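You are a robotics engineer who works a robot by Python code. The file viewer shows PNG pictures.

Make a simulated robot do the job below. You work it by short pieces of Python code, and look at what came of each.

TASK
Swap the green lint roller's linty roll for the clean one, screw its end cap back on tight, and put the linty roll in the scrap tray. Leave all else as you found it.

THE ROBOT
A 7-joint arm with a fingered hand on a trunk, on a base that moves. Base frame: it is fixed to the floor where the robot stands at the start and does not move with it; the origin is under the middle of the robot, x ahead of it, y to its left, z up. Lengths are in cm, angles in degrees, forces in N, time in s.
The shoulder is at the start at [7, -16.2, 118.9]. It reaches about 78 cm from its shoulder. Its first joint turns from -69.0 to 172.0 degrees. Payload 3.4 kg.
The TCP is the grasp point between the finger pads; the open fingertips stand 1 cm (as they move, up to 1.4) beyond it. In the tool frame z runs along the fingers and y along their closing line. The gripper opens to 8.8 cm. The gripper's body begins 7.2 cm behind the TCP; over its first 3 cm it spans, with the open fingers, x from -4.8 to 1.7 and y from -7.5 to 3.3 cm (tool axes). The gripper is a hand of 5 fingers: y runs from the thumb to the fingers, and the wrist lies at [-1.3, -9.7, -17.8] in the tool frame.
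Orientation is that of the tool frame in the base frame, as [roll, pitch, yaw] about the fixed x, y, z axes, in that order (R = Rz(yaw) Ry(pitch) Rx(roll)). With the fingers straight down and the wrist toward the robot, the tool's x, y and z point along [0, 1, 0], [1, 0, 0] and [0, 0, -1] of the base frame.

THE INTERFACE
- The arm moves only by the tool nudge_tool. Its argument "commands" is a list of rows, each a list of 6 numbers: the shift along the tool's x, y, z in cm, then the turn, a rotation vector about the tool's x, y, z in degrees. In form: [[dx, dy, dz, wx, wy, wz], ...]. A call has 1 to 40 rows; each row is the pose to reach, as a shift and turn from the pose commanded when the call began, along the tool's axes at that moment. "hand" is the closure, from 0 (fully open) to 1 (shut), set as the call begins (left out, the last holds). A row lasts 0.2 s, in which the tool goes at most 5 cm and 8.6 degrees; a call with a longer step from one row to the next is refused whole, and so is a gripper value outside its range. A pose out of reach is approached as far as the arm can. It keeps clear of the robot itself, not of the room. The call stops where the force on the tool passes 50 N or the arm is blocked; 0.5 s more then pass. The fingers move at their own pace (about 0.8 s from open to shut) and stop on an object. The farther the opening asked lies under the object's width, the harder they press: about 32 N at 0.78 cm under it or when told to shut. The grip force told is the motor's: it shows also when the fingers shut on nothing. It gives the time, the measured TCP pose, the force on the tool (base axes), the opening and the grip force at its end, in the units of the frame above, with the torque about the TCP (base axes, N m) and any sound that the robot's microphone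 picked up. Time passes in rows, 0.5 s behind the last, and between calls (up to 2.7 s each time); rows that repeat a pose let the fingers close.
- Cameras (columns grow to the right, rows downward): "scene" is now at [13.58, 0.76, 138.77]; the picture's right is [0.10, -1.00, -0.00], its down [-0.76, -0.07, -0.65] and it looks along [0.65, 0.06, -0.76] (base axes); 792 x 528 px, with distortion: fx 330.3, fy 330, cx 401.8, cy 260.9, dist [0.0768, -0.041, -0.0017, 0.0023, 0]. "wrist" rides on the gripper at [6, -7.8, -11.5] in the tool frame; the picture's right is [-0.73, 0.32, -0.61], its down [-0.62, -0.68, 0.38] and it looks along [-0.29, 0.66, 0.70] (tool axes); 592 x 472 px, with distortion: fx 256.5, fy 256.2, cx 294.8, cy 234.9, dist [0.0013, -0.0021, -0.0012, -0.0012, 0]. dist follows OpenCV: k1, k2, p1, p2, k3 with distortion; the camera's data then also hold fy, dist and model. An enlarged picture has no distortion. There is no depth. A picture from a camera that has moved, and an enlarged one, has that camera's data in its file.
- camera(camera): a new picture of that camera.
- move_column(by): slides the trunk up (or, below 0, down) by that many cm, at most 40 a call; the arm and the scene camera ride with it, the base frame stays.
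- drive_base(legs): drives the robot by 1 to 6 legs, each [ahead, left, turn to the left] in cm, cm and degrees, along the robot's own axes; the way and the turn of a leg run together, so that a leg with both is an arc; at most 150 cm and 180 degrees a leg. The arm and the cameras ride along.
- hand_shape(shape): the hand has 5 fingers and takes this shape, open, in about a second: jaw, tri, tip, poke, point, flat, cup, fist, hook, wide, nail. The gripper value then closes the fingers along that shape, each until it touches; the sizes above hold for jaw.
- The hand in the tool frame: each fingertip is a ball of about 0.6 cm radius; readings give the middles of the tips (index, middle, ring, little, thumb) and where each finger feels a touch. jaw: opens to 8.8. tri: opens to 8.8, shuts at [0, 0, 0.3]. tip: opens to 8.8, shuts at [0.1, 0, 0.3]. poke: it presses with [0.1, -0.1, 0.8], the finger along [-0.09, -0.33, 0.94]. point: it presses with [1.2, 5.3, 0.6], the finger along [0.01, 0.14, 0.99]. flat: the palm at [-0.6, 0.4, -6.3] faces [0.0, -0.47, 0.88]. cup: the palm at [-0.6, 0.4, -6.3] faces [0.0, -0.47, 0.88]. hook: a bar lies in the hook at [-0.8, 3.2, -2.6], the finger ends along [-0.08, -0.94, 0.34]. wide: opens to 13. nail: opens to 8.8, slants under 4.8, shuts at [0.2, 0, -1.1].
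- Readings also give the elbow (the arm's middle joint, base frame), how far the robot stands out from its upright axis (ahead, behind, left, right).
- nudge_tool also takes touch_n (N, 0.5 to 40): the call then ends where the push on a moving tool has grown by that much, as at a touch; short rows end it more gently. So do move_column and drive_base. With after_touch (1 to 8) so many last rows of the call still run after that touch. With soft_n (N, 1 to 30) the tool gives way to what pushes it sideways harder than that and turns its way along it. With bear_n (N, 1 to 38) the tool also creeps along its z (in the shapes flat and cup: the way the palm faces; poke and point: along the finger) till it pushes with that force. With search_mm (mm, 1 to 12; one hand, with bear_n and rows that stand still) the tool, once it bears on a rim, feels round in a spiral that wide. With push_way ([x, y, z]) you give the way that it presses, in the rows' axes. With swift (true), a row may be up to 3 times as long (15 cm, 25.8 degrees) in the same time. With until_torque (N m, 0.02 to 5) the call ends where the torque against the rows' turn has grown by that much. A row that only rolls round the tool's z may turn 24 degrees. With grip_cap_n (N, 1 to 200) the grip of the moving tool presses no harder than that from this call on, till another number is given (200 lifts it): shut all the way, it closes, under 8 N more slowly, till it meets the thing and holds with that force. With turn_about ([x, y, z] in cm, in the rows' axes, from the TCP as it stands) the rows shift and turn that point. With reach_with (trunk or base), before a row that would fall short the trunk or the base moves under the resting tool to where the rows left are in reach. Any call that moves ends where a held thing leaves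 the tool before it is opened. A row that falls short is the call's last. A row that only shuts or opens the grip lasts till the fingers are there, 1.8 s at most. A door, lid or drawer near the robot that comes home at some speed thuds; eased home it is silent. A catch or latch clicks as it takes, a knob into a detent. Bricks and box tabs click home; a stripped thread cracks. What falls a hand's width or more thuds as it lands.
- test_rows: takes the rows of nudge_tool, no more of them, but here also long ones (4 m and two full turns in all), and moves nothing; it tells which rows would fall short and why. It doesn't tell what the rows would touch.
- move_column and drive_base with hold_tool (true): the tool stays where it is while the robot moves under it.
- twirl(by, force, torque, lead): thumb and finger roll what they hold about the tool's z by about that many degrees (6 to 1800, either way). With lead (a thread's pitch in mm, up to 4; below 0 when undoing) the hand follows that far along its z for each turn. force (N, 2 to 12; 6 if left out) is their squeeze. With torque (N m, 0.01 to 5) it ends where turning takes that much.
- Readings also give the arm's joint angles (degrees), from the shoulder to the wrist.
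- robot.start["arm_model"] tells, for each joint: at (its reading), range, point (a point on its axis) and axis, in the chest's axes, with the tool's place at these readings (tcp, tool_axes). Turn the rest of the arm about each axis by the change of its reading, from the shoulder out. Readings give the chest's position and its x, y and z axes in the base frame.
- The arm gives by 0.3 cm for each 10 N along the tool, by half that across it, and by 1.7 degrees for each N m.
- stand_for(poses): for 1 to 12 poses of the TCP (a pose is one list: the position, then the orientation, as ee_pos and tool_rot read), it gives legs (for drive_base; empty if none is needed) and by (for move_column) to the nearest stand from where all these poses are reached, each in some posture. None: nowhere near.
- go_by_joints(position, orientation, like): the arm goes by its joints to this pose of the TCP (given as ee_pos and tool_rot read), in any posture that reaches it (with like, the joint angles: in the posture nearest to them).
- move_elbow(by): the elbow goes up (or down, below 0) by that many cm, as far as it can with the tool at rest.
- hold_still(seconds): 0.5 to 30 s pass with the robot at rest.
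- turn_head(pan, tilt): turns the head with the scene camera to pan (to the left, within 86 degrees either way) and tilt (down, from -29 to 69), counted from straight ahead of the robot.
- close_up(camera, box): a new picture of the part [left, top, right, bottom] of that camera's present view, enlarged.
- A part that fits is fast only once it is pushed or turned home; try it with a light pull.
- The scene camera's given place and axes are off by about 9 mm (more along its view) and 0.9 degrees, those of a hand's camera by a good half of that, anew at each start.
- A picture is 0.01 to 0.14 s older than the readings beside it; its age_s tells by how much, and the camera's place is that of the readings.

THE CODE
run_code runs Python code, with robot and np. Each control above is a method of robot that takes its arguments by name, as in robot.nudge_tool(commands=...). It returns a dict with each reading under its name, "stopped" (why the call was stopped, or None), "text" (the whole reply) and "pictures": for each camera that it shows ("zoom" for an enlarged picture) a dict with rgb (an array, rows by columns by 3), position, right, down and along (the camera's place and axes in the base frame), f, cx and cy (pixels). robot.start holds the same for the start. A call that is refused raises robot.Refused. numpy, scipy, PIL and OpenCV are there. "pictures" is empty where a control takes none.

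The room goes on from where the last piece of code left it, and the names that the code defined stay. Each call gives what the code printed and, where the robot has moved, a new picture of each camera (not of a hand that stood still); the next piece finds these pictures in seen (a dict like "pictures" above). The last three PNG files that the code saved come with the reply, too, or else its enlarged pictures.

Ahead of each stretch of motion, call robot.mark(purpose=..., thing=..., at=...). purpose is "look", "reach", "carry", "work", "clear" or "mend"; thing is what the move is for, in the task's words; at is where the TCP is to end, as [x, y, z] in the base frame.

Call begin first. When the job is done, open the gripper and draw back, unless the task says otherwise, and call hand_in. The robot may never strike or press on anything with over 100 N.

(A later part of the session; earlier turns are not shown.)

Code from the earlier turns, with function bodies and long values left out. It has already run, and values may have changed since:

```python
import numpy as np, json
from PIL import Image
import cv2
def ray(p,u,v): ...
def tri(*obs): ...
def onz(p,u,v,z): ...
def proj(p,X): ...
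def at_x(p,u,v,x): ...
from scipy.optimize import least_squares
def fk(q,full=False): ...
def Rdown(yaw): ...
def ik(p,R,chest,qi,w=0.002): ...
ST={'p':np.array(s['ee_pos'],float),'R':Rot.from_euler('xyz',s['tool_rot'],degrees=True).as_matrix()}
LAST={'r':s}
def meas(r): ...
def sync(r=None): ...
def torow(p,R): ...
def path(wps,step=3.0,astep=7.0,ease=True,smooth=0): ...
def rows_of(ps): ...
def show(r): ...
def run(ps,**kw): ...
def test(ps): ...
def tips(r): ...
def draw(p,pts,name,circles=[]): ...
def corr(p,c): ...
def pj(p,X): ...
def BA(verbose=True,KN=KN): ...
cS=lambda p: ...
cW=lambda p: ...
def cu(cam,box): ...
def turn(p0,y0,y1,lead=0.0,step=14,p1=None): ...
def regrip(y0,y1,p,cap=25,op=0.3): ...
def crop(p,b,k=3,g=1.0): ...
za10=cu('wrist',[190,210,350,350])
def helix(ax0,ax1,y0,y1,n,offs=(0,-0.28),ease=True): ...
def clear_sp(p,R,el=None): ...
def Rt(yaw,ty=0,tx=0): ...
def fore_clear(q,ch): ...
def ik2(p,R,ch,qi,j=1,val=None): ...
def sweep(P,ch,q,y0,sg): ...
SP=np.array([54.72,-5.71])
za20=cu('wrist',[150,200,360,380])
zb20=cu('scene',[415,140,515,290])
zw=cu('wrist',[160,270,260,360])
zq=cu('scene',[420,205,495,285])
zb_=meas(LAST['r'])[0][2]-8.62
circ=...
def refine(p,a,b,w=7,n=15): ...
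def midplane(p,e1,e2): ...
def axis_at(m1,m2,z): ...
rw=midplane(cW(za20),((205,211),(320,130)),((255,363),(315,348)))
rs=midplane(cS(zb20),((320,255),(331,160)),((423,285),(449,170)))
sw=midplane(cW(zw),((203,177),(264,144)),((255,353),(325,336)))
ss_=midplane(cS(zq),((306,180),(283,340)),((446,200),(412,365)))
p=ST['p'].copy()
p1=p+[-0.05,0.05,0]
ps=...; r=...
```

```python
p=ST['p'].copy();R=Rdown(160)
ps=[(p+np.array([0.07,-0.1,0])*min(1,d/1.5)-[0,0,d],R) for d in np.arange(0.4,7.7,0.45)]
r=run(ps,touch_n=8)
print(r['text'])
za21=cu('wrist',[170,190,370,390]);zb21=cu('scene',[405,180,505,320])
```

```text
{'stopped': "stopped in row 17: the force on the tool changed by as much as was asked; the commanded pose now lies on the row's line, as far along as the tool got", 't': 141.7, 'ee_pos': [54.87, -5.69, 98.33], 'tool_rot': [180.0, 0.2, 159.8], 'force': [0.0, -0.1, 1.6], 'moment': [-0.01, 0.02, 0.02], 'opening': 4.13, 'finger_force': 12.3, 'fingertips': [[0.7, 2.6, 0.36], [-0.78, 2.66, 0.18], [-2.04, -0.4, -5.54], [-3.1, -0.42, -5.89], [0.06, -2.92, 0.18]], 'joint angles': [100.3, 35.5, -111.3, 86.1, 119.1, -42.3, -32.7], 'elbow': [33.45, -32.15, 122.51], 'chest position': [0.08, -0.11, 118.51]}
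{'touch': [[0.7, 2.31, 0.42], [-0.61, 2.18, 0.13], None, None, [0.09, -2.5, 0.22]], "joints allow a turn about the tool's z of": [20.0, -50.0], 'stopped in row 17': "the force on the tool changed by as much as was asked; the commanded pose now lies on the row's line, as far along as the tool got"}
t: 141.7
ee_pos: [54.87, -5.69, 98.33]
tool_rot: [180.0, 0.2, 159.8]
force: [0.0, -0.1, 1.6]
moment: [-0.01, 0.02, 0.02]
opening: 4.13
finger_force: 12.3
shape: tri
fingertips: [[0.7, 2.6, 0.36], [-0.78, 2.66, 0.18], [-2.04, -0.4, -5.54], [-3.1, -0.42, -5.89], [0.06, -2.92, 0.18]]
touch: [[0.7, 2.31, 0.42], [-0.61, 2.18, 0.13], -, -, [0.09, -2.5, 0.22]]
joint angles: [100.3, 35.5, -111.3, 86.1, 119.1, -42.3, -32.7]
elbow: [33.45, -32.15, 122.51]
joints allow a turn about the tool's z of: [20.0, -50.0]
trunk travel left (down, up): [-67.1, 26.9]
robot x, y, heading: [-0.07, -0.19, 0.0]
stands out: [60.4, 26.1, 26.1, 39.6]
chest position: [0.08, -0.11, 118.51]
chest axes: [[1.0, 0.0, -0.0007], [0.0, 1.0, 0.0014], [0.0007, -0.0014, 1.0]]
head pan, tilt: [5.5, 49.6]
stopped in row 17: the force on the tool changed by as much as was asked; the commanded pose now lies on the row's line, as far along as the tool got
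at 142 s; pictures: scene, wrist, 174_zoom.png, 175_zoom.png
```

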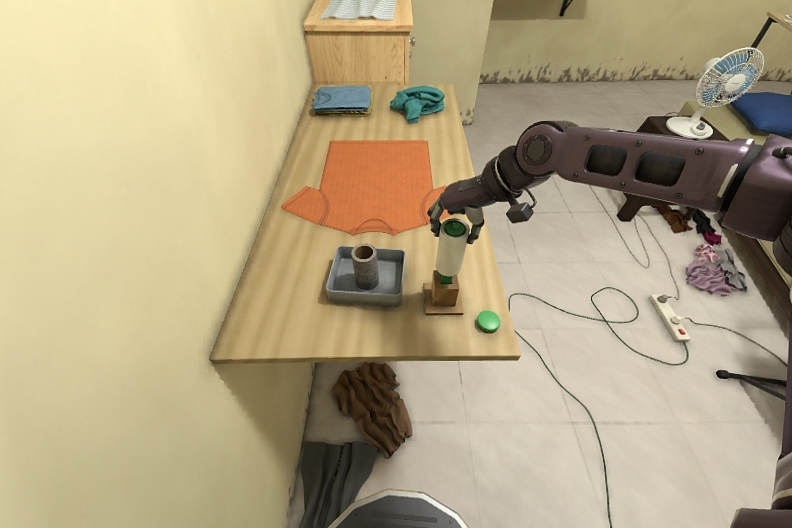

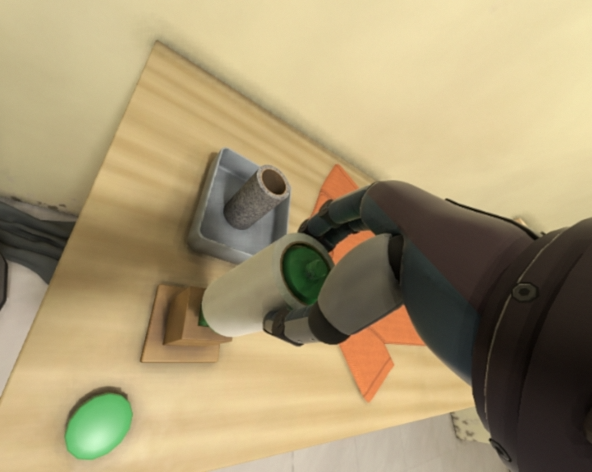

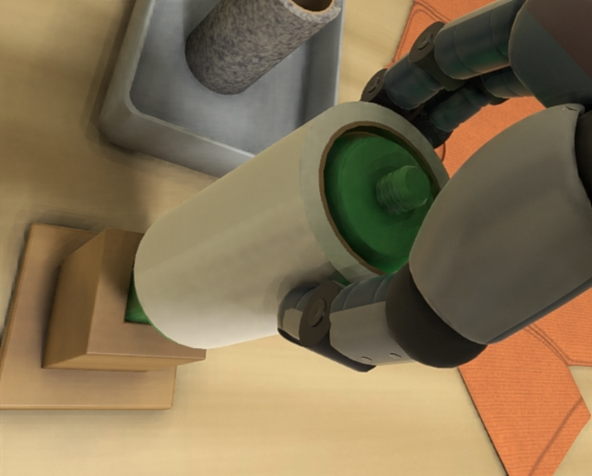

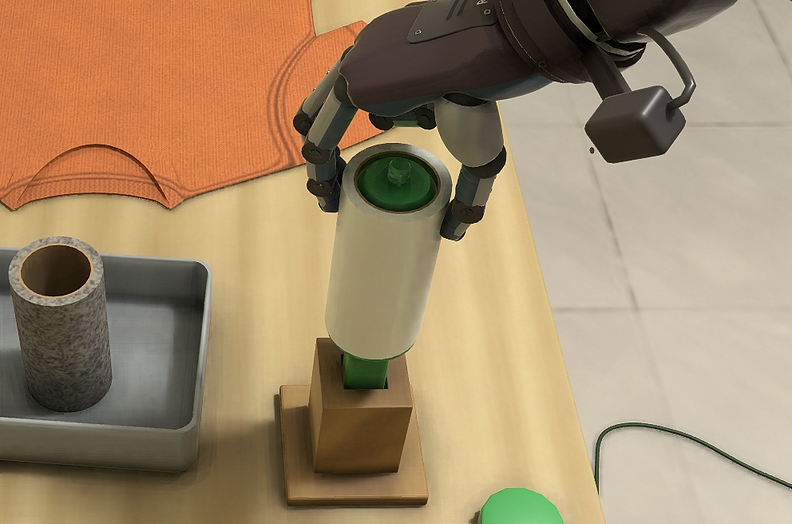

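```python
zk=cu('wrist',[45,370,155,470]);zk2=cu('scene',[465,303,512,340])
p=ST['p'].copy()
K=np.array([49.42,-14.93,79.15])
for yk in (110,120,130,140):
    ps=[(p+[0,0,5],Rdown(160)),(np.array([52,-11,104]),Rdown(150)),(np.array([49.4,-15,101]),Rdown(yk+5)),(K+[0,0,10],Rdown(yk)),(K,Rdown(yk))]
    print(yk);test(ps+[(K+[0,0,22],Rdown(yk+10)),(np.array([52,-11,104]),Rdown(170)),(np.array([54.8,-5.7,104]),Rdown(195)),(np.array([54.8,-5.7,102]),Rdown(195))]+[(np.array([54.8,-5.7,101.7]),Rdown(y)) for y in range(185,10,-10)])
```

```text
110
every row is in reach
fingertips at the last pose, as now bent (base frame): [[56.1, -8.0, 101.2], [54.7, -8.4, 101.4], [52.6, -5.8, 107.1], [51.7, -6.1, 107.5], [54.1, -2.8, 101.4]]
120
every row is in reach
fingertips at the last pose, as now bent (base frame): [[56.1, -8.0, 101.2], [54.7, -8.4, 101.4], [52.6, -5.8, 107.1], [51.7, -6.1, 107.5], [54.1, -2.8, 101.4]]
130
every row is in reach
fingertips at the last pose, as now bent (base frame): [[56.1, -8.0, 101.2], [54.7, -8.4, 101.4], [52.6, -5.8, 107.1], [51.7, -6.1, 107.5], [54.1, -2.8, 101.4]]
140
every row is in reach
fingertips at the last pose, as now bent (base frame): [[56.1, -8.0, 101.2], [54.7, -8.4, 101.4], [52.6, -5.8, 107.1], [51.7, -6.1, 107.5], [54.1, -2.8, 101.4]]
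at 142 s; pictures: scene, wrist, 177_zoom.png, 178_zoom.png
```

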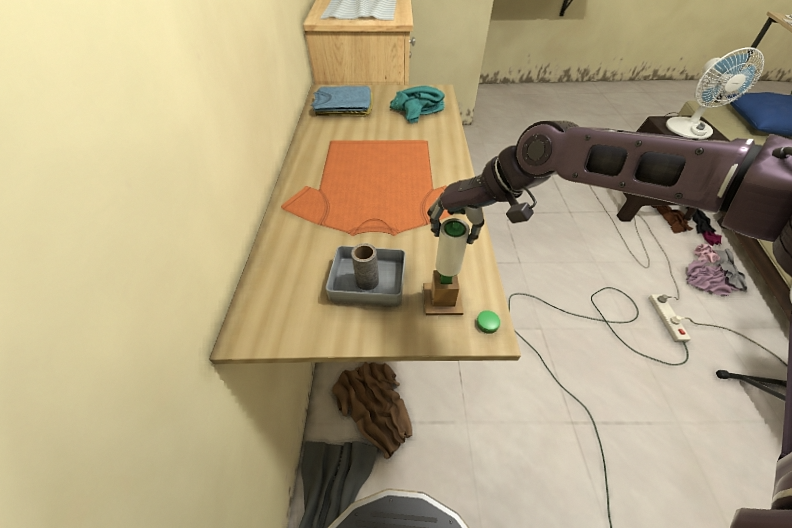

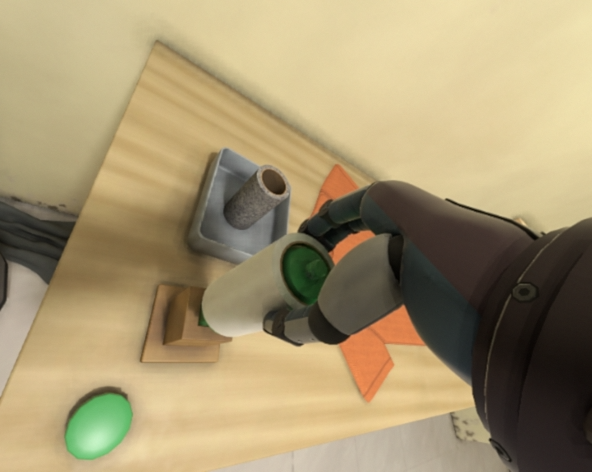

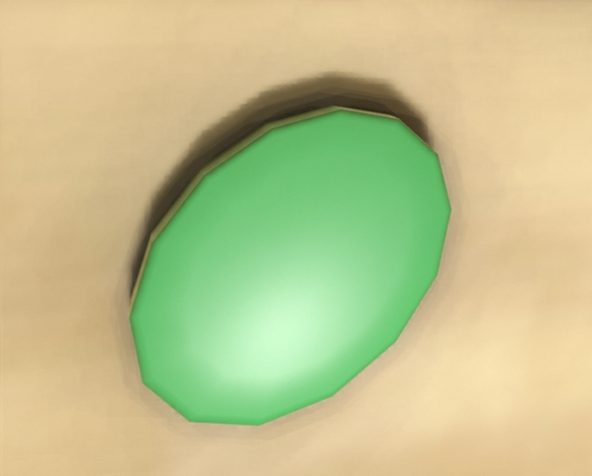

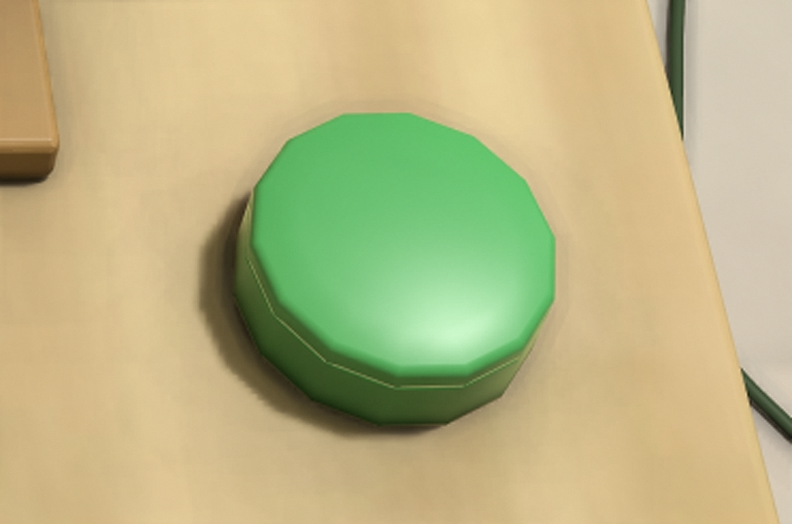

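```python
V=[(338,110),(400,120),(437,155),(451,210),(438,272),(396,342),(332,396),(258,425),(191,421),(143,382),(131,317),(152,238),(203,175),(270,130)]
X=np.array([onz(cW(zk),u,v,79.4) for u,v in V]);print(X.mean(0),np.linalg.norm(X-X.mean(0),axis=1).mean(),onz(cS(zk2),403,243,79.6))
p=ST['p'].copy()
robot.mark(purpose='clear',thing='clean roll',at=[float(p[0]),float(p[1]),103.5])
r=run([(p,ST['R'])]+[(p+[0,0,d],Rdown(160)) for d in (0.8,2.4,4.6)],hand=0.14)
K=np.array([49.40,-14.98,79.1])
robot.mark(purpose='reach',thing='end cap',at=list(K))
ps=path([(np.array([53.6,-8,105]),Rdown(157)),(np.array([49.6,-14.6,104]),Rdown(142)),(np.array([49.2,-15.4,98]),Rdown(131)),(K+[0,-0.2,10],Rdown(125)),(K+[0,0,3.0],Rdown(125))],step=2.8,smooth=1)
print(np.array([q for q,_ in ps]).round(1))
r=run(ps,hand=0.24)
za22=cu('wrist',[190,210,350,350]);zb22=cu('scene',[430,260,550,370])
draw(cW(za22),tips(r),'a.png',[((49.40,-14.98,79.3),2.27),((49.40,-14.98,78),2.27)]);draw(cS(zb22),tips(r),'b.png',[((49.40,-14.98,79.3),2.27)])
```

```text
[ 49.54785714 -15.12428571  79.4       ] 2.3098902582256677 [ 49.47 -15.01  79.6 ]
{'stopped': None, 't': 144.5, 'ee_pos': [54.8, -5.69, 102.7], 'tool_rot': [-179.9, 0.1, 159.8], 'force': [0.1, 0.2, 0.4], 'moment': [0.01, 0.0, 0.03], 'opening': 7.53, 'finger_force': 0.1, 'fingertips': [[0.66, 4.4, 0.45], [-0.78, 4.46, 0.3], [-2.11, -0.52, -4.61], [-3.15, -0.67, -5.22], [-0.02, -4.36, 0.16]], 'joint angles': [104.3, 36.2, -108.6, 86.5, 120.2, -47.5, -30.6], 'elbow': [32.57, -32.54, 124.23], 'chest position': [0.12, -0.12, 118.52]}
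{"joints allow a turn about the tool's z of": [30.0, -40.0]}
[[ 54.4  -6.5 103.7]
 [ 53.6  -7.9 104.4]
 [ 52.4  -9.9 104.6]
 [ 51.  -12.2 104.4]
 [ 49.9 -14.1 103.4]
 [ 49.4 -14.9 101.3]
 [ 49.3 -15.2  98.6]
 [ 49.3 -15.3  95.9]
 [ 49.3 -15.3  93.2]
 [ 49.4 -15.2  90.4]
 [ 49.4 -15.1  87.7]
 [ 49.4 -15.1  85.2]
 [ 49.4 -15.   83.3]
 [ 49.4 -15.   82.1]]
{'stopped': None, 't': 147.7, 'ee_pos': [49.25, -14.74, 82.02], 'tool_rot': [180.0, 0.0, 124.7], 'force': [0.1, 0.4, -0.2], 'moment': [0.0, 0.02, -0.04], 'opening': 6.49, 'finger_force': 0.0, 'fingertips': [[0.63, 3.83, 0.39], [-0.79, 3.89, 0.25], [-2.11, -0.52, -4.61], [-2.96, -0.72, -5.2], [0.08, -4.0, 0.15]], 'joint angles': [81.3, 50.7, -117.0, 103.4, 43.8, -27.8, 47.3], 'elbow': [28.2, -38.5, 113.65], 'chest position': [0.08, -0.16, 118.49]}
{"joints allow a turn about the tool's z of": [160.0, -10.0]}
at 148 s; pictures: scene, wrist, a.png, b.png
```

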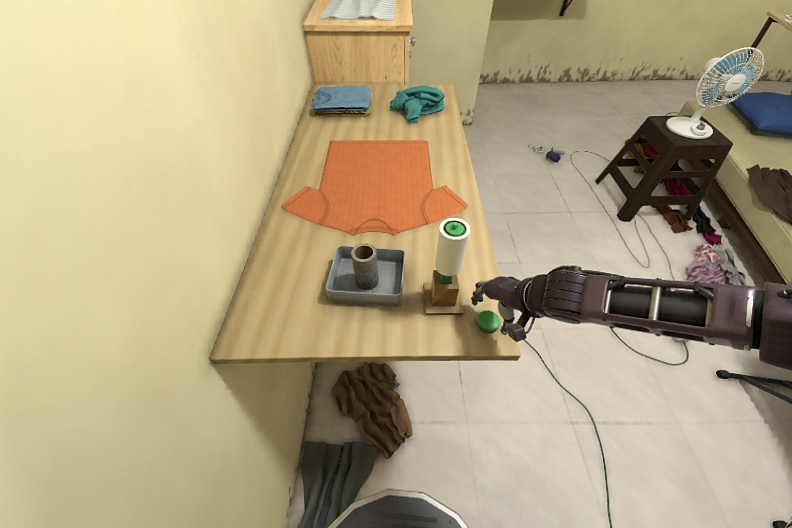

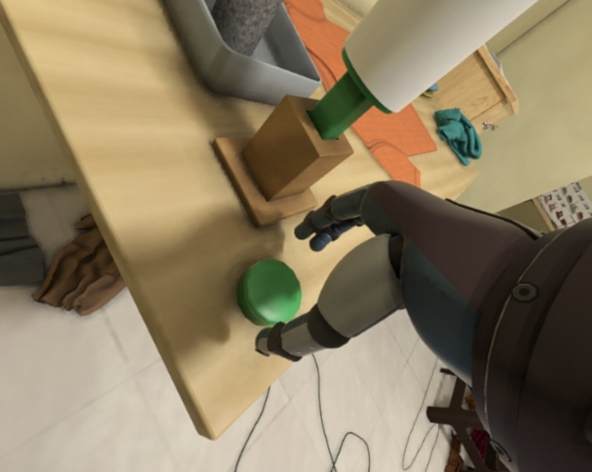

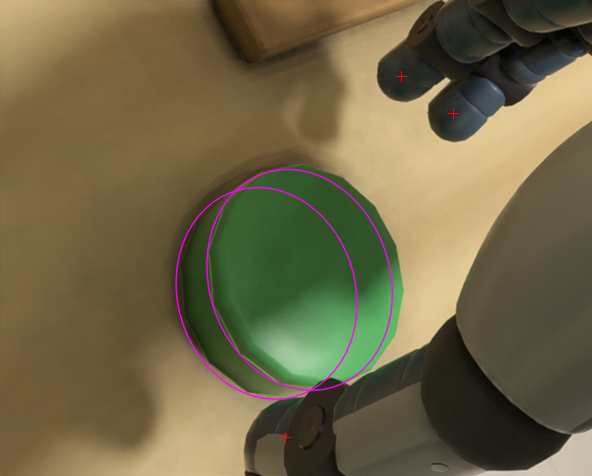

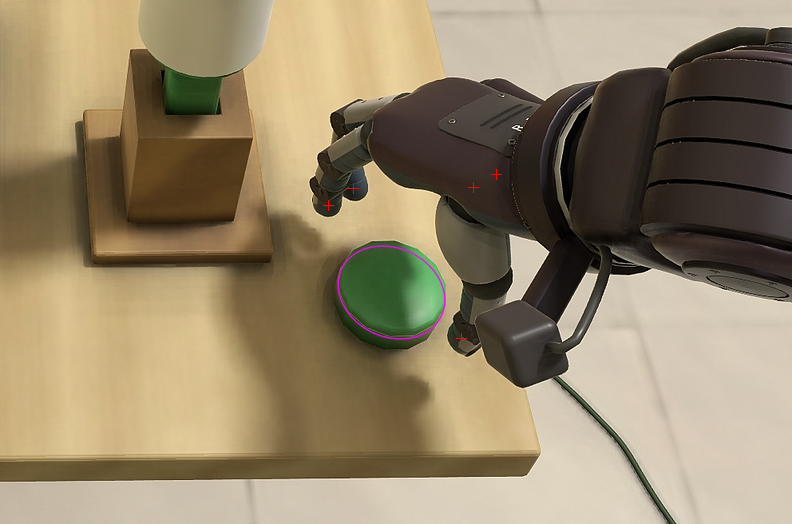

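```python
zt2=cu('scene',[430,210,480,243])
p=ST['p'].copy()
ps=[(p+np.array([0.2,-0.15,0])*min(1,d/2)-[0,0,d],Rdown(125)) for d in (0.7,1.6,2.4,2.88)]
r=run(ps,touch_n=4)
r=run([(ST['p'],ST['R'])],hand=1.0,grip_cap_n=15)
za23=cu('wrist',[190,210,350,350])
Image.fromarray(np.hstack([crop(za10,[0,0,592,476],1.3,.6),crop(za23,[0,0,592,476],1.3,.6)])).save('a.png');draw(cS(zt2),[[54.75,-5.69,100.85]],'b.png',[((54.75,-5.69,99.82),1.5)])
```

```text
{'stopped': None, 't': 149.2, 'ee_pos': [49.3, -15.01, 79.16], 'tool_rot': [180.0, 0.0, 124.7], 'force': [0.3, 0.8, -0.3], 'moment': [0.01, -0.01, 0.0], 'opening': 6.49, 'finger_force': 0.0, 'fingertips': [[0.63, 3.83, 0.39], [-0.79, 3.89, 0.25], [-2.11, -0.52, -4.61], [-2.96, -0.72, -5.2], [0.08, -4.0, 0.15]], 'joint angles': [76.3, 49.2, -115.6, 99.2, 40.5, -25.5, 48.1], 'elbow': [28.28, -37.46, 112.26], 'chest position': [0.09, -0.15, 118.49]}
{"joints allow a turn about the tool's z of": [160.0, -10.0]}
{'stopped': None, 't': 150.9, 'ee_pos': [49.29, -15.0, 79.17], 'tool_rot': [180.0, 0.0, 124.7], 'force': [0.5, 0.3, -0.3], 'moment': [0.0, 0.02, -0.01], 'opening': 3.82, 'finger_force': 10.5, 'fingertips': [[0.71, 2.52, 0.34], [-0.81, 2.51, 0.33], [-2.08, -0.59, -5.05], [-3.0, -0.53, -5.45], [0.01, -2.56, 0.22]], 'joint angles': [76.3, 49.2, -115.6, 99.2, 40.5, -25.5, 48.1], 'elbow': [28.28, -37.46, 112.26], 'chest position': [0.08, -0.15, 118.49]}
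{'mean force': [0.11, 0.03, -0.07], 'touch': [[0.59, 2.14, 0.23], [-0.57, 2.18, 0.35], None, None, [0.05, -2.1, 0.21]], "joints allow a turn about the tool's z of": [160.0, -10.0]}
at 151 s; pictures: scene, wrist, a.png, b.png
```

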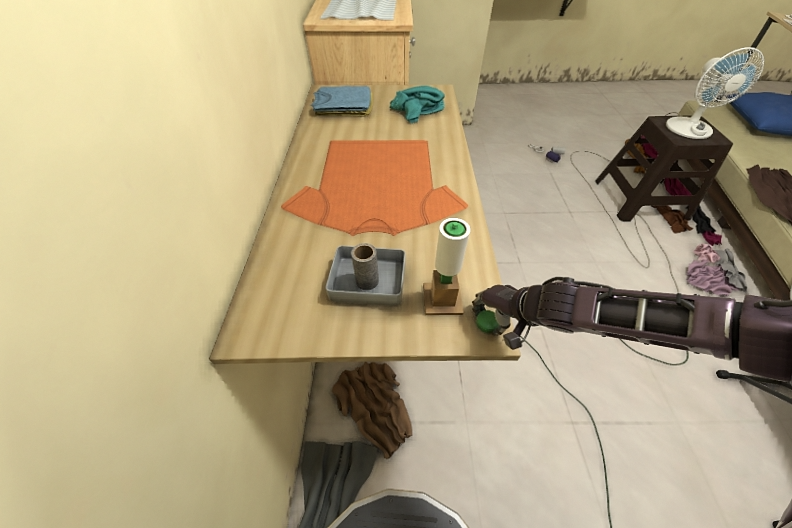

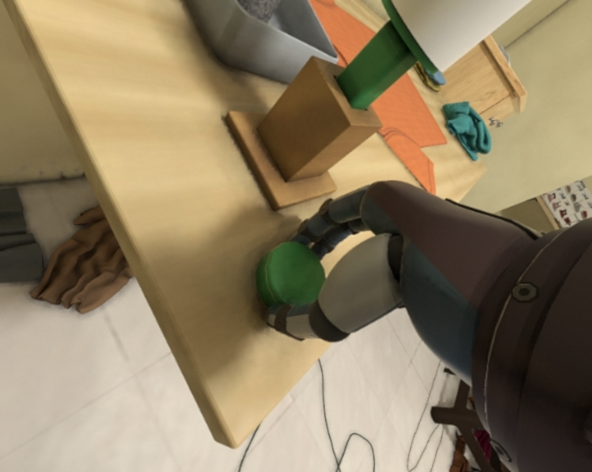

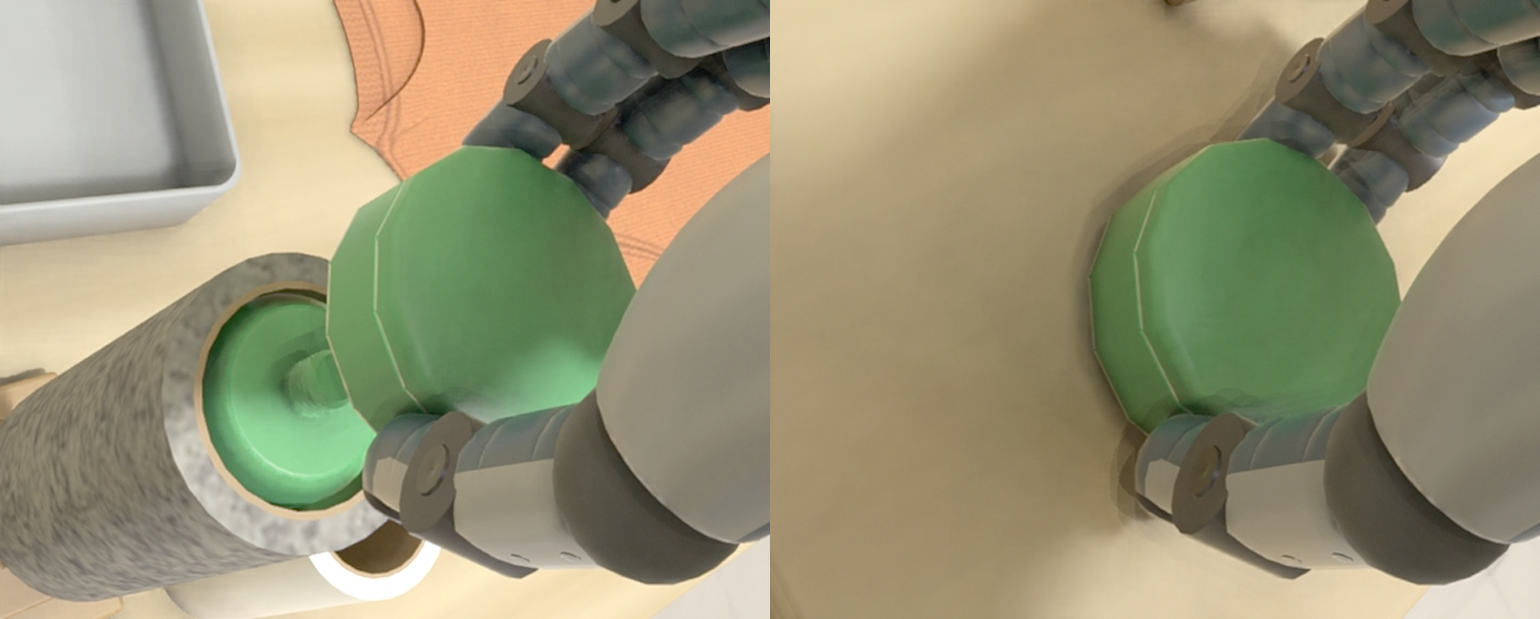

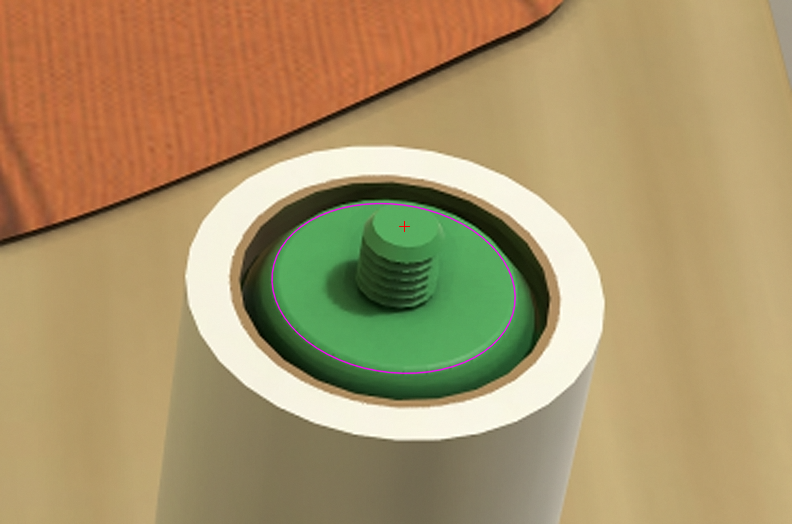

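```python
p=ST['p'].copy()
off=np.array([-0.2,0.13,0.0])
robot.mark(purpose='carry',thing='end cap',at=[54.75,-5.69,101.5])
H=np.array([54.75,-5.69,103.2])-off*0.5
ps=path([(p+[0,-0.2,10],Rdown(127)),(p+[0,-0.3,20],Rdown(140)),(np.array([50.8,-12.8,104.0]),Rdown(160)),(np.array([53.8,-7.4,104.8]),Rdown(185)),(H,Rdown(195))],step=2.8,astep=7.5,smooth=1)
print(np.array([q for q,_ in ps]).round(1))
t=robot.test_rows(commands=rows_of(ps))['text'];print(t)
if t.startswith('every'):
    r=run(ps)
    za24=cu('wrist',[210,220,340,340]);zb24=cu('scene',[425,190,490,245])
```

```text
[[ 49.6 -15.2  80.4]
 [ 49.6 -15.2  82.2]
 [ 49.6 -15.2  84.7]
 [ 49.6 -15.3  87.4]
 [ 49.6 -15.3  90.1]
 [ 49.6 -15.4  92.8]
 [ 49.6 -15.4  95.5]
 [ 49.7 -15.3  98. ]
 [ 49.9 -14.8 100.2]
 [ 50.3 -13.9 102. ]
 [ 50.8 -12.8 103.4]
 [ 51.5 -11.5 104.1]
 [ 52.4 -10.  104.4]
 [ 53.2  -8.5 104.5]
 [ 54.   -7.1 104.3]
 [ 54.5  -6.3 103.7]
 [ 54.8  -5.8 103.2]]
every row is in reach
fingertips at the last pose, as now bent (base frame): [[53.5, -3.5, 102.8], [55.0, -3.1, 102.8], [57.0, -5.8, 108.1], [57.9, -5.5, 108.6], [55.5, -8.1, 102.9]]
{'stopped': None, 't': 154.9, 'ee_pos': [54.74, -5.65, 103.09], 'tool_rot': [179.9, 0.0, -165.4], 'force': [-0.2, 0.6, 0.2], 'moment': [0.0, -0.01, -0.01], 'opening': 3.63, 'finger_force': 10.1, 'fingertips': [[0.8, 2.51, 0.3], [-0.81, 2.51, 0.33], [-1.99, -0.41, -5.55], [-3.13, -0.38, -5.83], [0.07, -2.59, 0.25]], 'joint angles': [97.1, 27.2, -99.0, 64.2, 133.6, -75.3, -73.9], 'elbow': [35.66, -27.85, 121.8], 'chest position': [0.13, -0.11, 118.53]}
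{'touch': [[0.71, 2.13, 0.16], [-0.58, 2.03, 0.32], None, None, [0.2, -2.23, 0.19]], "joints allow a turn about the tool's z of": [60.0, -10.0]}
at 155 s; pictures: scene, wrist, 196_zoom.png, 197_zoom.png
```

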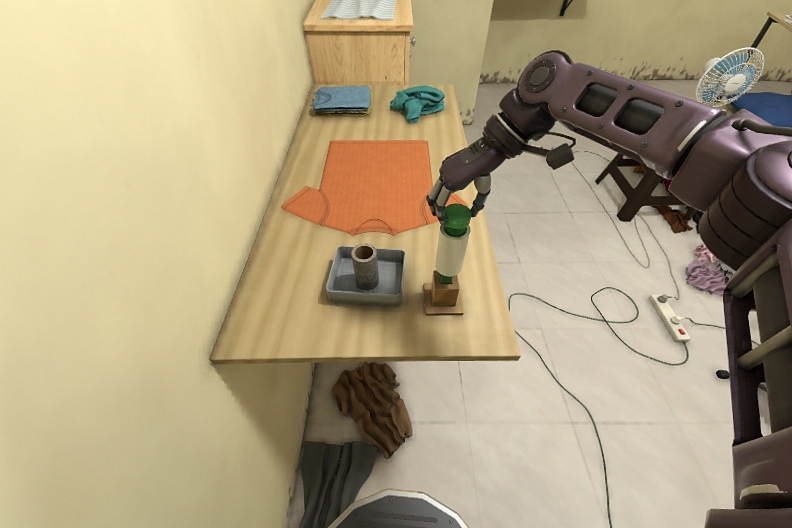

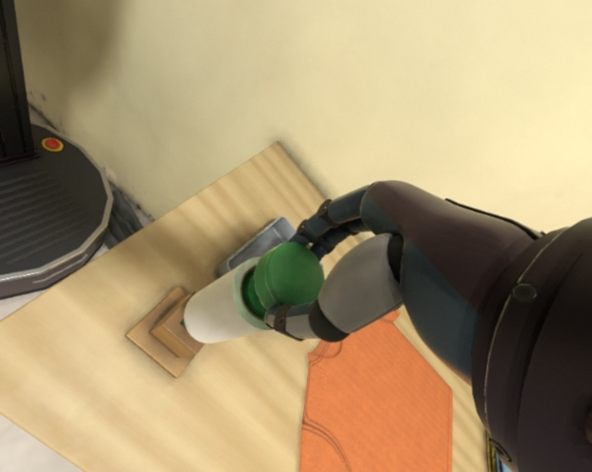

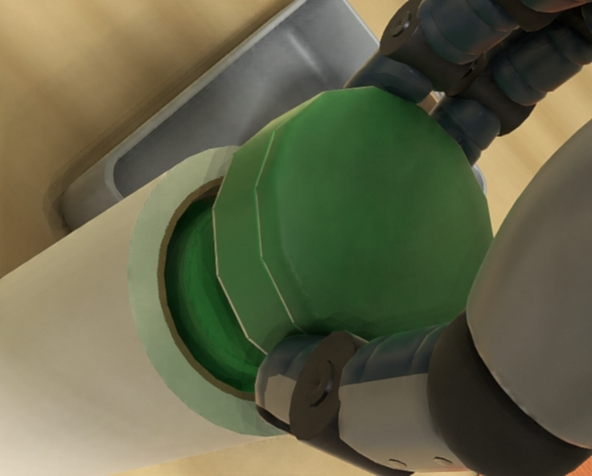

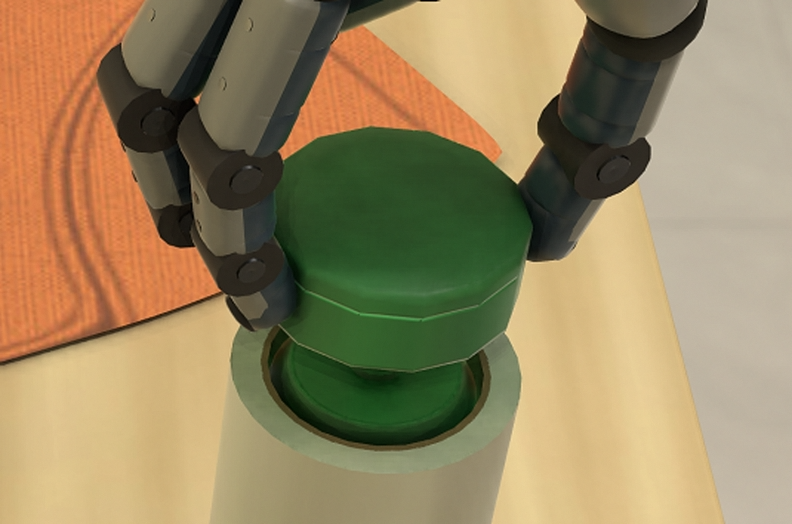

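```python
def fit_circle(obs,x0,r=None):
    def f(x):
        res=[]
        for p,pts,dz in obs:
            for u,v in pts:
                o,d=ray(p,u,v);X=o+d*(x[2]+dz-o[2])/d[2]
                res.append(np.linalg.norm(X[:2]-x[:2])-(x[3] if r is None else r))
        return res
    o=least_squares(f,x0);return o.x.round(2),np.abs(o.fun).max().round(2)
def edge_circle(p,c,rad,angs,w=6):
    im=cv2.GaussianBlur(p['rgb'].astype(np.float32),(0,0),1.0);out=[];cen=proj(p,[c])[0];ss=np.arange(-w,w+.01,.25)
    for a in np.radians(angs):
        q=proj(p,[np.array(c)+rad*np.array([np.cos(a),np.sin(a),0])])[0];n=(q-cen)/np.linalg.norm(q-cen);xy=q+ss[:,None]*n
        v=cv2.remap(im,xy[:,0].astype(np.float32)[None],xy[:,1].astype(np.float32)[None],cv2.INTER_LINEAR)[0]
        g=np.linalg.norm(v[4:]-v[:-4],axis=1);out.append(q+n*ss[2:-2][g.argmax()])
    return out
s_,w_=cS(zb24),cW(za24)
capb=fit_circle([(s_,[(296,343),(347,366),(411,372),(469,358),(506,330)],0),(w_,[(236,153),(213,206),(217,276),(248,339)],0)],[54.7,-5.7,102,2.3]);print('cap bottom',capb)
capl=fit_circle([(s_,[(298,290),(350,314),(417,320),(477,305),(515,277)],0),(w_,[(274,133),(256,186),(262,258),(295,325)],0)],[54.7,-5.7,103,2.3]);print('cap line',capl)
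rb=fit_circle([(s_,[(262,362),(275,403),(318,437),(385,451),(445,438),(482,405),(490,378)],0),(w_,[(220,177),(178,205),(159,255),(167,315),(200,370),(250,401)],0)],[54.7,-5.7,99.7,2.0]);print('core',rb)
ro=fit_circle([(s_,[(231,365),(245,410),(300,455),(385,473),(470,452),(512,412),(521,378)],0),(w_,[(232,147),(170,170),(135,220),(128,270),(145,345),(195,405),(270,436)],0)],[54.7,-5.7,99.7,2.55]);print('outer',ro)
print('zt2 core',fit_circle([(cS(zt2),[(230,285),(260,215),(395,176),(520,222),(559,300),(520,375),(405,407),(275,360)],0),(w_,[(220,177),(178,205),(159,255),(167,315),(200,370),(250,401)],0)],[54.7,-5.7,99.7,2.0]), onz(cS(zt2),394,288,99.82),onz(cS(zt2),404,227,100.85))
draw(s_,[],'a.png',[(capb[0][:3],capb[0][3]),(rb[0][:3],rb[0][3]),(ro[0][:3],ro[0][3])]);draw(w_,[],'b.png',[(capb[0][:3],capb[0][3]),(rb[0][:3],rb[0][3]),(ro[0][:3],ro[0][3])])
```

```text
cap bottom (array([ 54.82,  -5.64, 102.02,   2.49]), np.float64(0.12))
cap line (array([ 54.88,  -5.58, 103.19,   2.53]), np.float64(0.13))
core (array([54.73, -5.76, 99.75,  2.06]), np.float64(0.09))
outer (array([54.72, -5.75, 99.74,  2.6 ]), np.float64(0.13))
zt2 core (array([54.73, -5.76, 99.78,  2.08]), np.float64(0.09)) [54.73 -5.7  99.82] [ 54.73  -5.69 100.85]
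at 155 s; pictures: a.png, b.png
```

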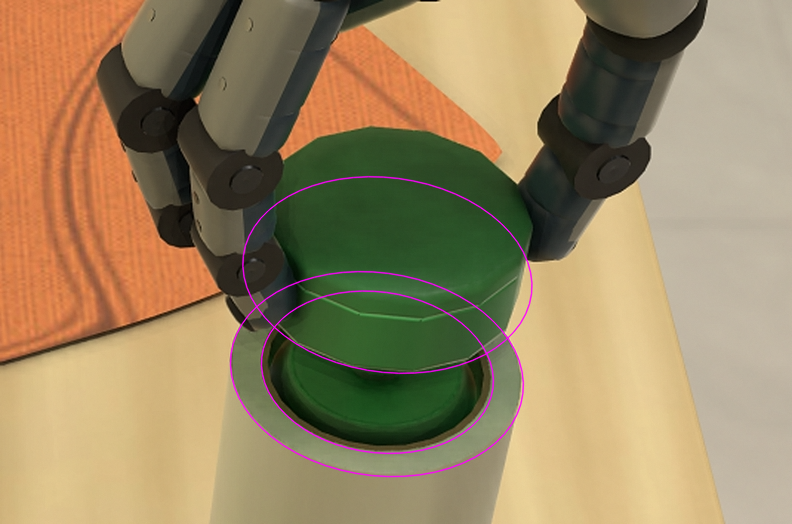

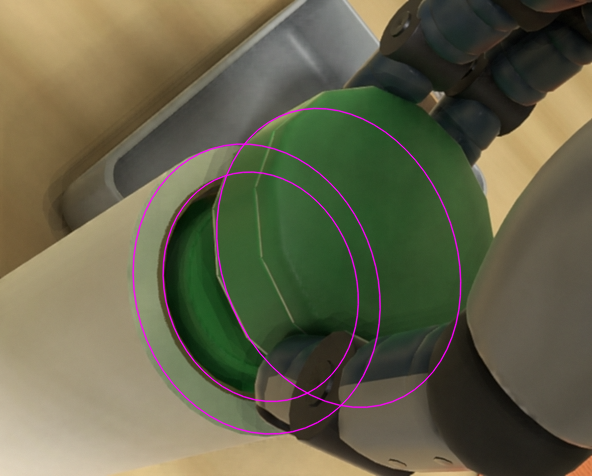

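```python
def fit_poly(p,sets,R=2.3):
    # sets: list of (pts, dz); consecutive vertices of the 14-gon
    best=None
    for sg in (1,-1):
      for ph in np.arange(0,360,30):
        def f(x):
            res=[]
            for k,(pts,k0) in enumerate(sets):
                for i,(u,v) in enumerate(pts):
                    a=np.radians(x[3]+sg*(i+k0)*360/14)
                    res+=list(pj(p,[x[0]+R*np.cos(a),x[1]+R*np.sin(a),x[2]+k*x[4]])-[u,v])
            return res+[(x[2]-101.95)*10]
        o=least_squares(f,[54.7,-5.7,101.95,ph,1.2])
        if best is None or o.cost<best.cost:best=o
    return best.x.round(2),round(float(np.abs(best.fun).max()),1)
cs=fit_poly(s_,[([(296,343),(347,366),(411,372),(469,358),(506,330)],0),([(298,290),(350,314),(417,320),(477,305),(515,277)],0)]);print(cs)
cw=fit_poly(w_,[([(236,153),(213,206),(217,276),(248,339)],0),([(274,133),(256,186),(262,258),(295,325)],0)]);print(cw)
def fc(p,pts,z):
    def f(x): return [np.linalg.norm(onz(p,u,v,z)[:2]+0-x[:2])-x[2] for u,v in pts]
    X=np.array([ (lambda o,d:o+d*(z-o[2])/d[2])(*ray(p,u,v)) for u,v in pts])[:,:2]
    o=least_squares(lambda x:np.linalg.norm(X-x[:2],axis=1)-x[2],[54.7,-5.7,2]);return o.x.round(2),np.abs(o.fun).max().round(2)
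for nm,p,angs in (('scene',s_,range(95,270,12)),('wrist',w_,range(165,300,9))):
    print(nm,'core',fc(p,edge_circle(p,[54.73,-5.76,99.75],2.05,angs,w=5),99.75),'outer',fc(p,edge_circle(p,[54.73,-5.76,99.75],2.57,angs,w=9),99.75))
    v=np.array([54.7,-5.7,0])-p['position'];v[2]=0;print('view dir',(v/np.linalg.norm(v)).round(2))
```

```text
(array([ 54.41,  -5.53, 102.24, 138.14,   1.19]), 6.3)
(array([ 54.63,  -5.85, 102.07, 188.87,   1.17]), 3.2)
scene core (array([54.75, -5.73,  2.03]), np.float64(0.01)) outer (array([54.77, -5.75,  2.61]), np.float64(0.13))
view dir [ 0.99 -0.15  0.  ]
wrist core (array([54.82, -5.65,  2.19]), np.float64(0.07)) outer (array([54.67, -5.84,  2.61]), np.float64(0.04))
view dir [0.38 0.93 0.  ]
at 155 s; pictures: none, as the robot has not moved
```

```python
print(fit_poly(s_,[([(296,343),(347,366),(411,372),(469,358),(506,330)],0),([(298,290),(350,314),(417,320),(477,305),(515,277)],0)],R=2.36))
p=ST['p'].copy();print(p)
ps=[(p+np.array([-0.04,-0.09,0])*min(1,d/0.6)-[0,0,d],Rdown(195)) for d in (0.3,0.6,0.85,1.05,1.25,1.4,1.55,1.7,1.85,2.0,2.15,2.3)]
r=run(ps,touch_n=3)
print(r['text'])
za25=cu('wrist',[210,220,340,340]);zb25=cu('scene',[425,190,490,245])
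```

```text
(array([ 54.76,  -5.56, 101.96, 138.39,   1.2 ]), 5.4)
[ 54.85   -5.755 103.2  ]
{'stopped': "stopped in row 9: the force on the tool changed by as much as was asked; the commanded pose now lies on the row's line, as far along as the tool got", 't': 157.2, 'ee_pos': [54.7, -5.79, 101.69], 'tool_rot': [180.0, 0.0, -165.4], 'force': [0.5, 0.1, -0.9], 'moment': [-0.02, -0.03, 0.03], 'opening': 3.68, 'finger_force': 12.5, 'fingertips': [[0.71, 2.43, 0.29], [-0.81, 2.51, 0.33], [-1.99, -0.41, -5.55], [-3.13, -0.38, -5.83], [0.03, -2.45, 0.15]], 'joint angles': [95.5, 27.5, -98.8, 64.5, 132.6, -74.2, -74.4], 'elbow': [35.66, -27.98, 120.7], 'chest position': [0.13, -0.1, 118.53]}
{'touch': [[0.61, 2.15, 0.16], [-0.54, 2.09, 0.3], None, None, [0.18, -2.22, 0.21]], "joints allow a turn about the tool's z of": [60.0, -10.0], 'stopped in row 9': "the force on the tool changed by as much as was asked; the commanded pose now lies on the row's line, as far along as the tool got"}
t: 157.2
ee_pos: [54.7, -5.79, 101.69]
tool_rot: [180.0, 0.0, -165.4]
force: [0.5, 0.1, -0.9]
moment: [-0.02, -0.03, 0.03]
opening: 3.68
finger_force: 12.5
shape: tri
fingertips: [[0.71, 2.43, 0.29], [-0.81, 2.51, 0.33], [-1.99, -0.41, -5.55], [-3.13, -0.38, -5.83], [0.03, -2.45, 0.15]]
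touch: [[0.61, 2.15, 0.16], [-0.54, 2.09, 0.3], -, -, [0.18, -2.22, 0.21]]
joint angles: [95.5, 27.5, -98.8, 64.5, 132.6, -74.2, -74.4]
elbow: [35.66, -27.98, 120.7]
joints allow a turn about the tool's z of: [60.0, -10.0]
trunk travel left (down, up): [-67.1, 26.9]
robot x, y, heading: [-0.07, -0.19, 0.0]
stands out: [63.7, 26.1, 26.1, 35.0]
chest position: [0.13, -0.1, 118.53]
chest axes: [[1.0, 0.0, -0.0012], [0.0, 1.0, 0.0013], [0.0012, -0.0013, 1.0]]
head pan, tilt: [5.5, 49.6]
stopped in row 9: the force on the tool changed by as much as was asked; the commanded pose now lies on the row's line, as far along as the tool got
at 157 s; pictures: scene, wrist, 200_zoom.png, 201_zoom.png
```

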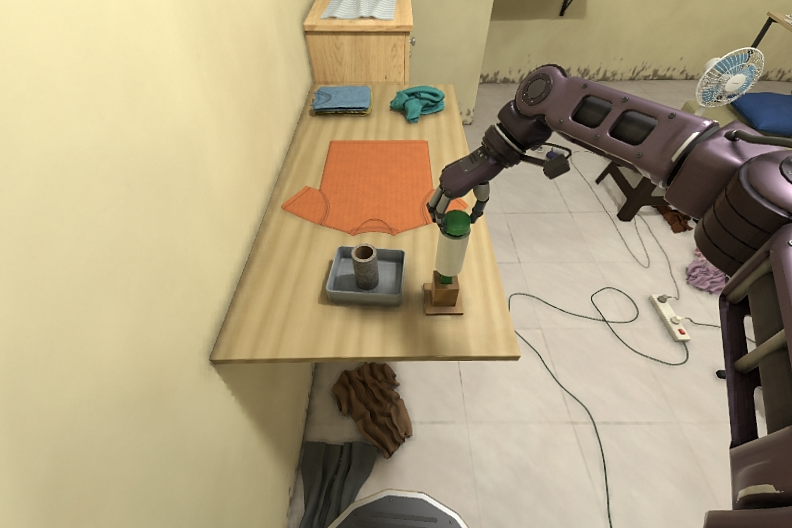

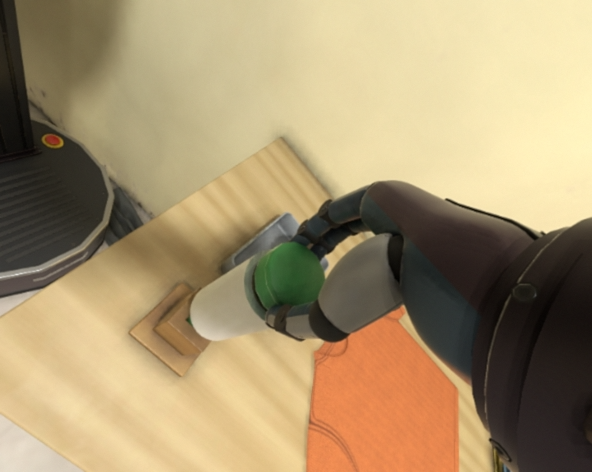

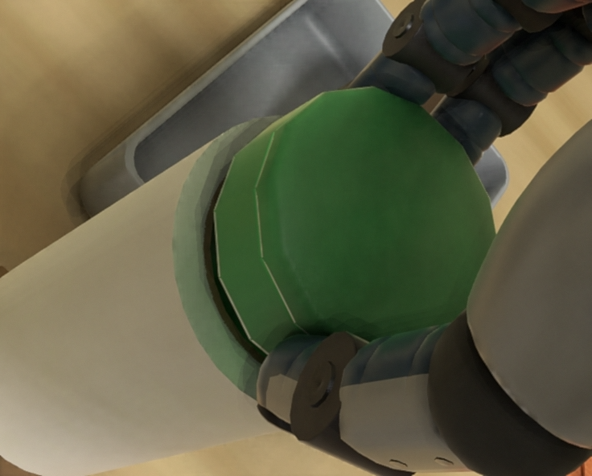

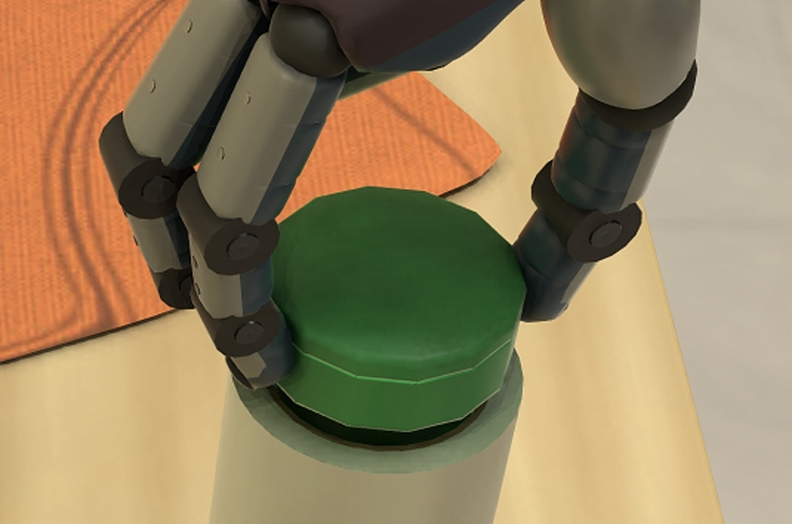

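```python
robot.mark(purpose='work',thing='end cap',at=[54.72,-5.7,101.0])
p=ST['p'].copy()
ST['R']=Rdown(194.6)
ps=turn(p,194.6,25,lead=0.0,step=11,p1=p+[0.02,0.05,0])
t=robot.test_rows(commands=rows_of(ps))['text'];print(t)
if t.startswith('every'):
    r=run(ps,bear_n=3,until_torque=0.35,grip_cap_n=18)
    print(r['text'])
    za26=cu('wrist',[210,220,340,340]);zb26=cu('scene',[405,190,505,325])
```

```text
every row is in reach
fingertips at the last pose, as now bent (base frame): [[56.5, -7.7, 101.3], [55.1, -8.4, 101.3], [52.7, -6.3, 107.1], [51.8, -6.7, 107.5], [53.7, -3.5, 101.4]]
{'stopped': None, 't': 161.1, 'ee_pos': [54.67, -5.65, 101.54], 'tool_rot': [-179.7, 0.0, 25.2], 'force': [-1.8, 0.0, 3.8], 'moment': [-0.02, 0.03, 0.02], 'opening': 3.44, 'finger_force': 18.0, 'fingertips': [[0.62, 2.44, 0.23], [-0.85, 2.41, 0.28], [-1.99, -0.41, -5.55], [-3.13, -0.38, -5.83], [0.09, -2.52, 0.17]], 'joint angles': [118.1, 3.6, -132.5, 83.7, 97.8, -82.1, 133.4], 'elbow': [35.36, -15.75, 131.41], 'chest position': [0.09, -0.11, 118.55]}
{'touch': [[0.59, 2.19, 0.25], [-0.64, 2.2, 0.33], None, None, [0.21, -2.25, 0.18]], "joints allow a turn about the tool's z of": [10.0, -100.0]}
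t: 161.1
ee_pos: [54.67, -5.65, 101.54]
tool_rot: [-179.7, 0.0, 25.2]
force: [-1.8, 0.0, 3.8]
moment: [-0.02, 0.03, 0.02]
opening: 3.44
finger_force: 18.0
shape: tri
fingertips: [[0.62, 2.44, 0.23], [-0.85, 2.41, 0.28], [-1.99, -0.41, -5.55], [-3.13, -0.38, -5.83], [0.09, -2.52, 0.17]]
touch: [[0.59, 2.19, 0.25], [-0.64, 2.2, 0.33], -, -, [0.21, -2.25, 0.18]]
joint angles: [118.1, 3.6, -132.5, 83.7, 97.8, -82.1, 133.4]
elbow: [35.36, -15.75, 131.41]
joints allow a turn about the tool's z of: [10.0, -100.0]
trunk travel left (down, up): [-67.1, 26.9]
robot x, y, heading: [-0.07, -0.19, 0.0]
stands out: [58.1, 26.1, 26.1, 26.1]
chest position: [0.09, -0.11, 118.55]
chest axes: [[1.0, 0.0, -0.0003], [0.0, 1.0, 0.0006], [0.0003, -0.0006, 1.0]]
head pan, tilt: [5.5, 49.6]
at 161 s; pictures: scene, wrist, 205_zoom.png, 206_zoom.png
```

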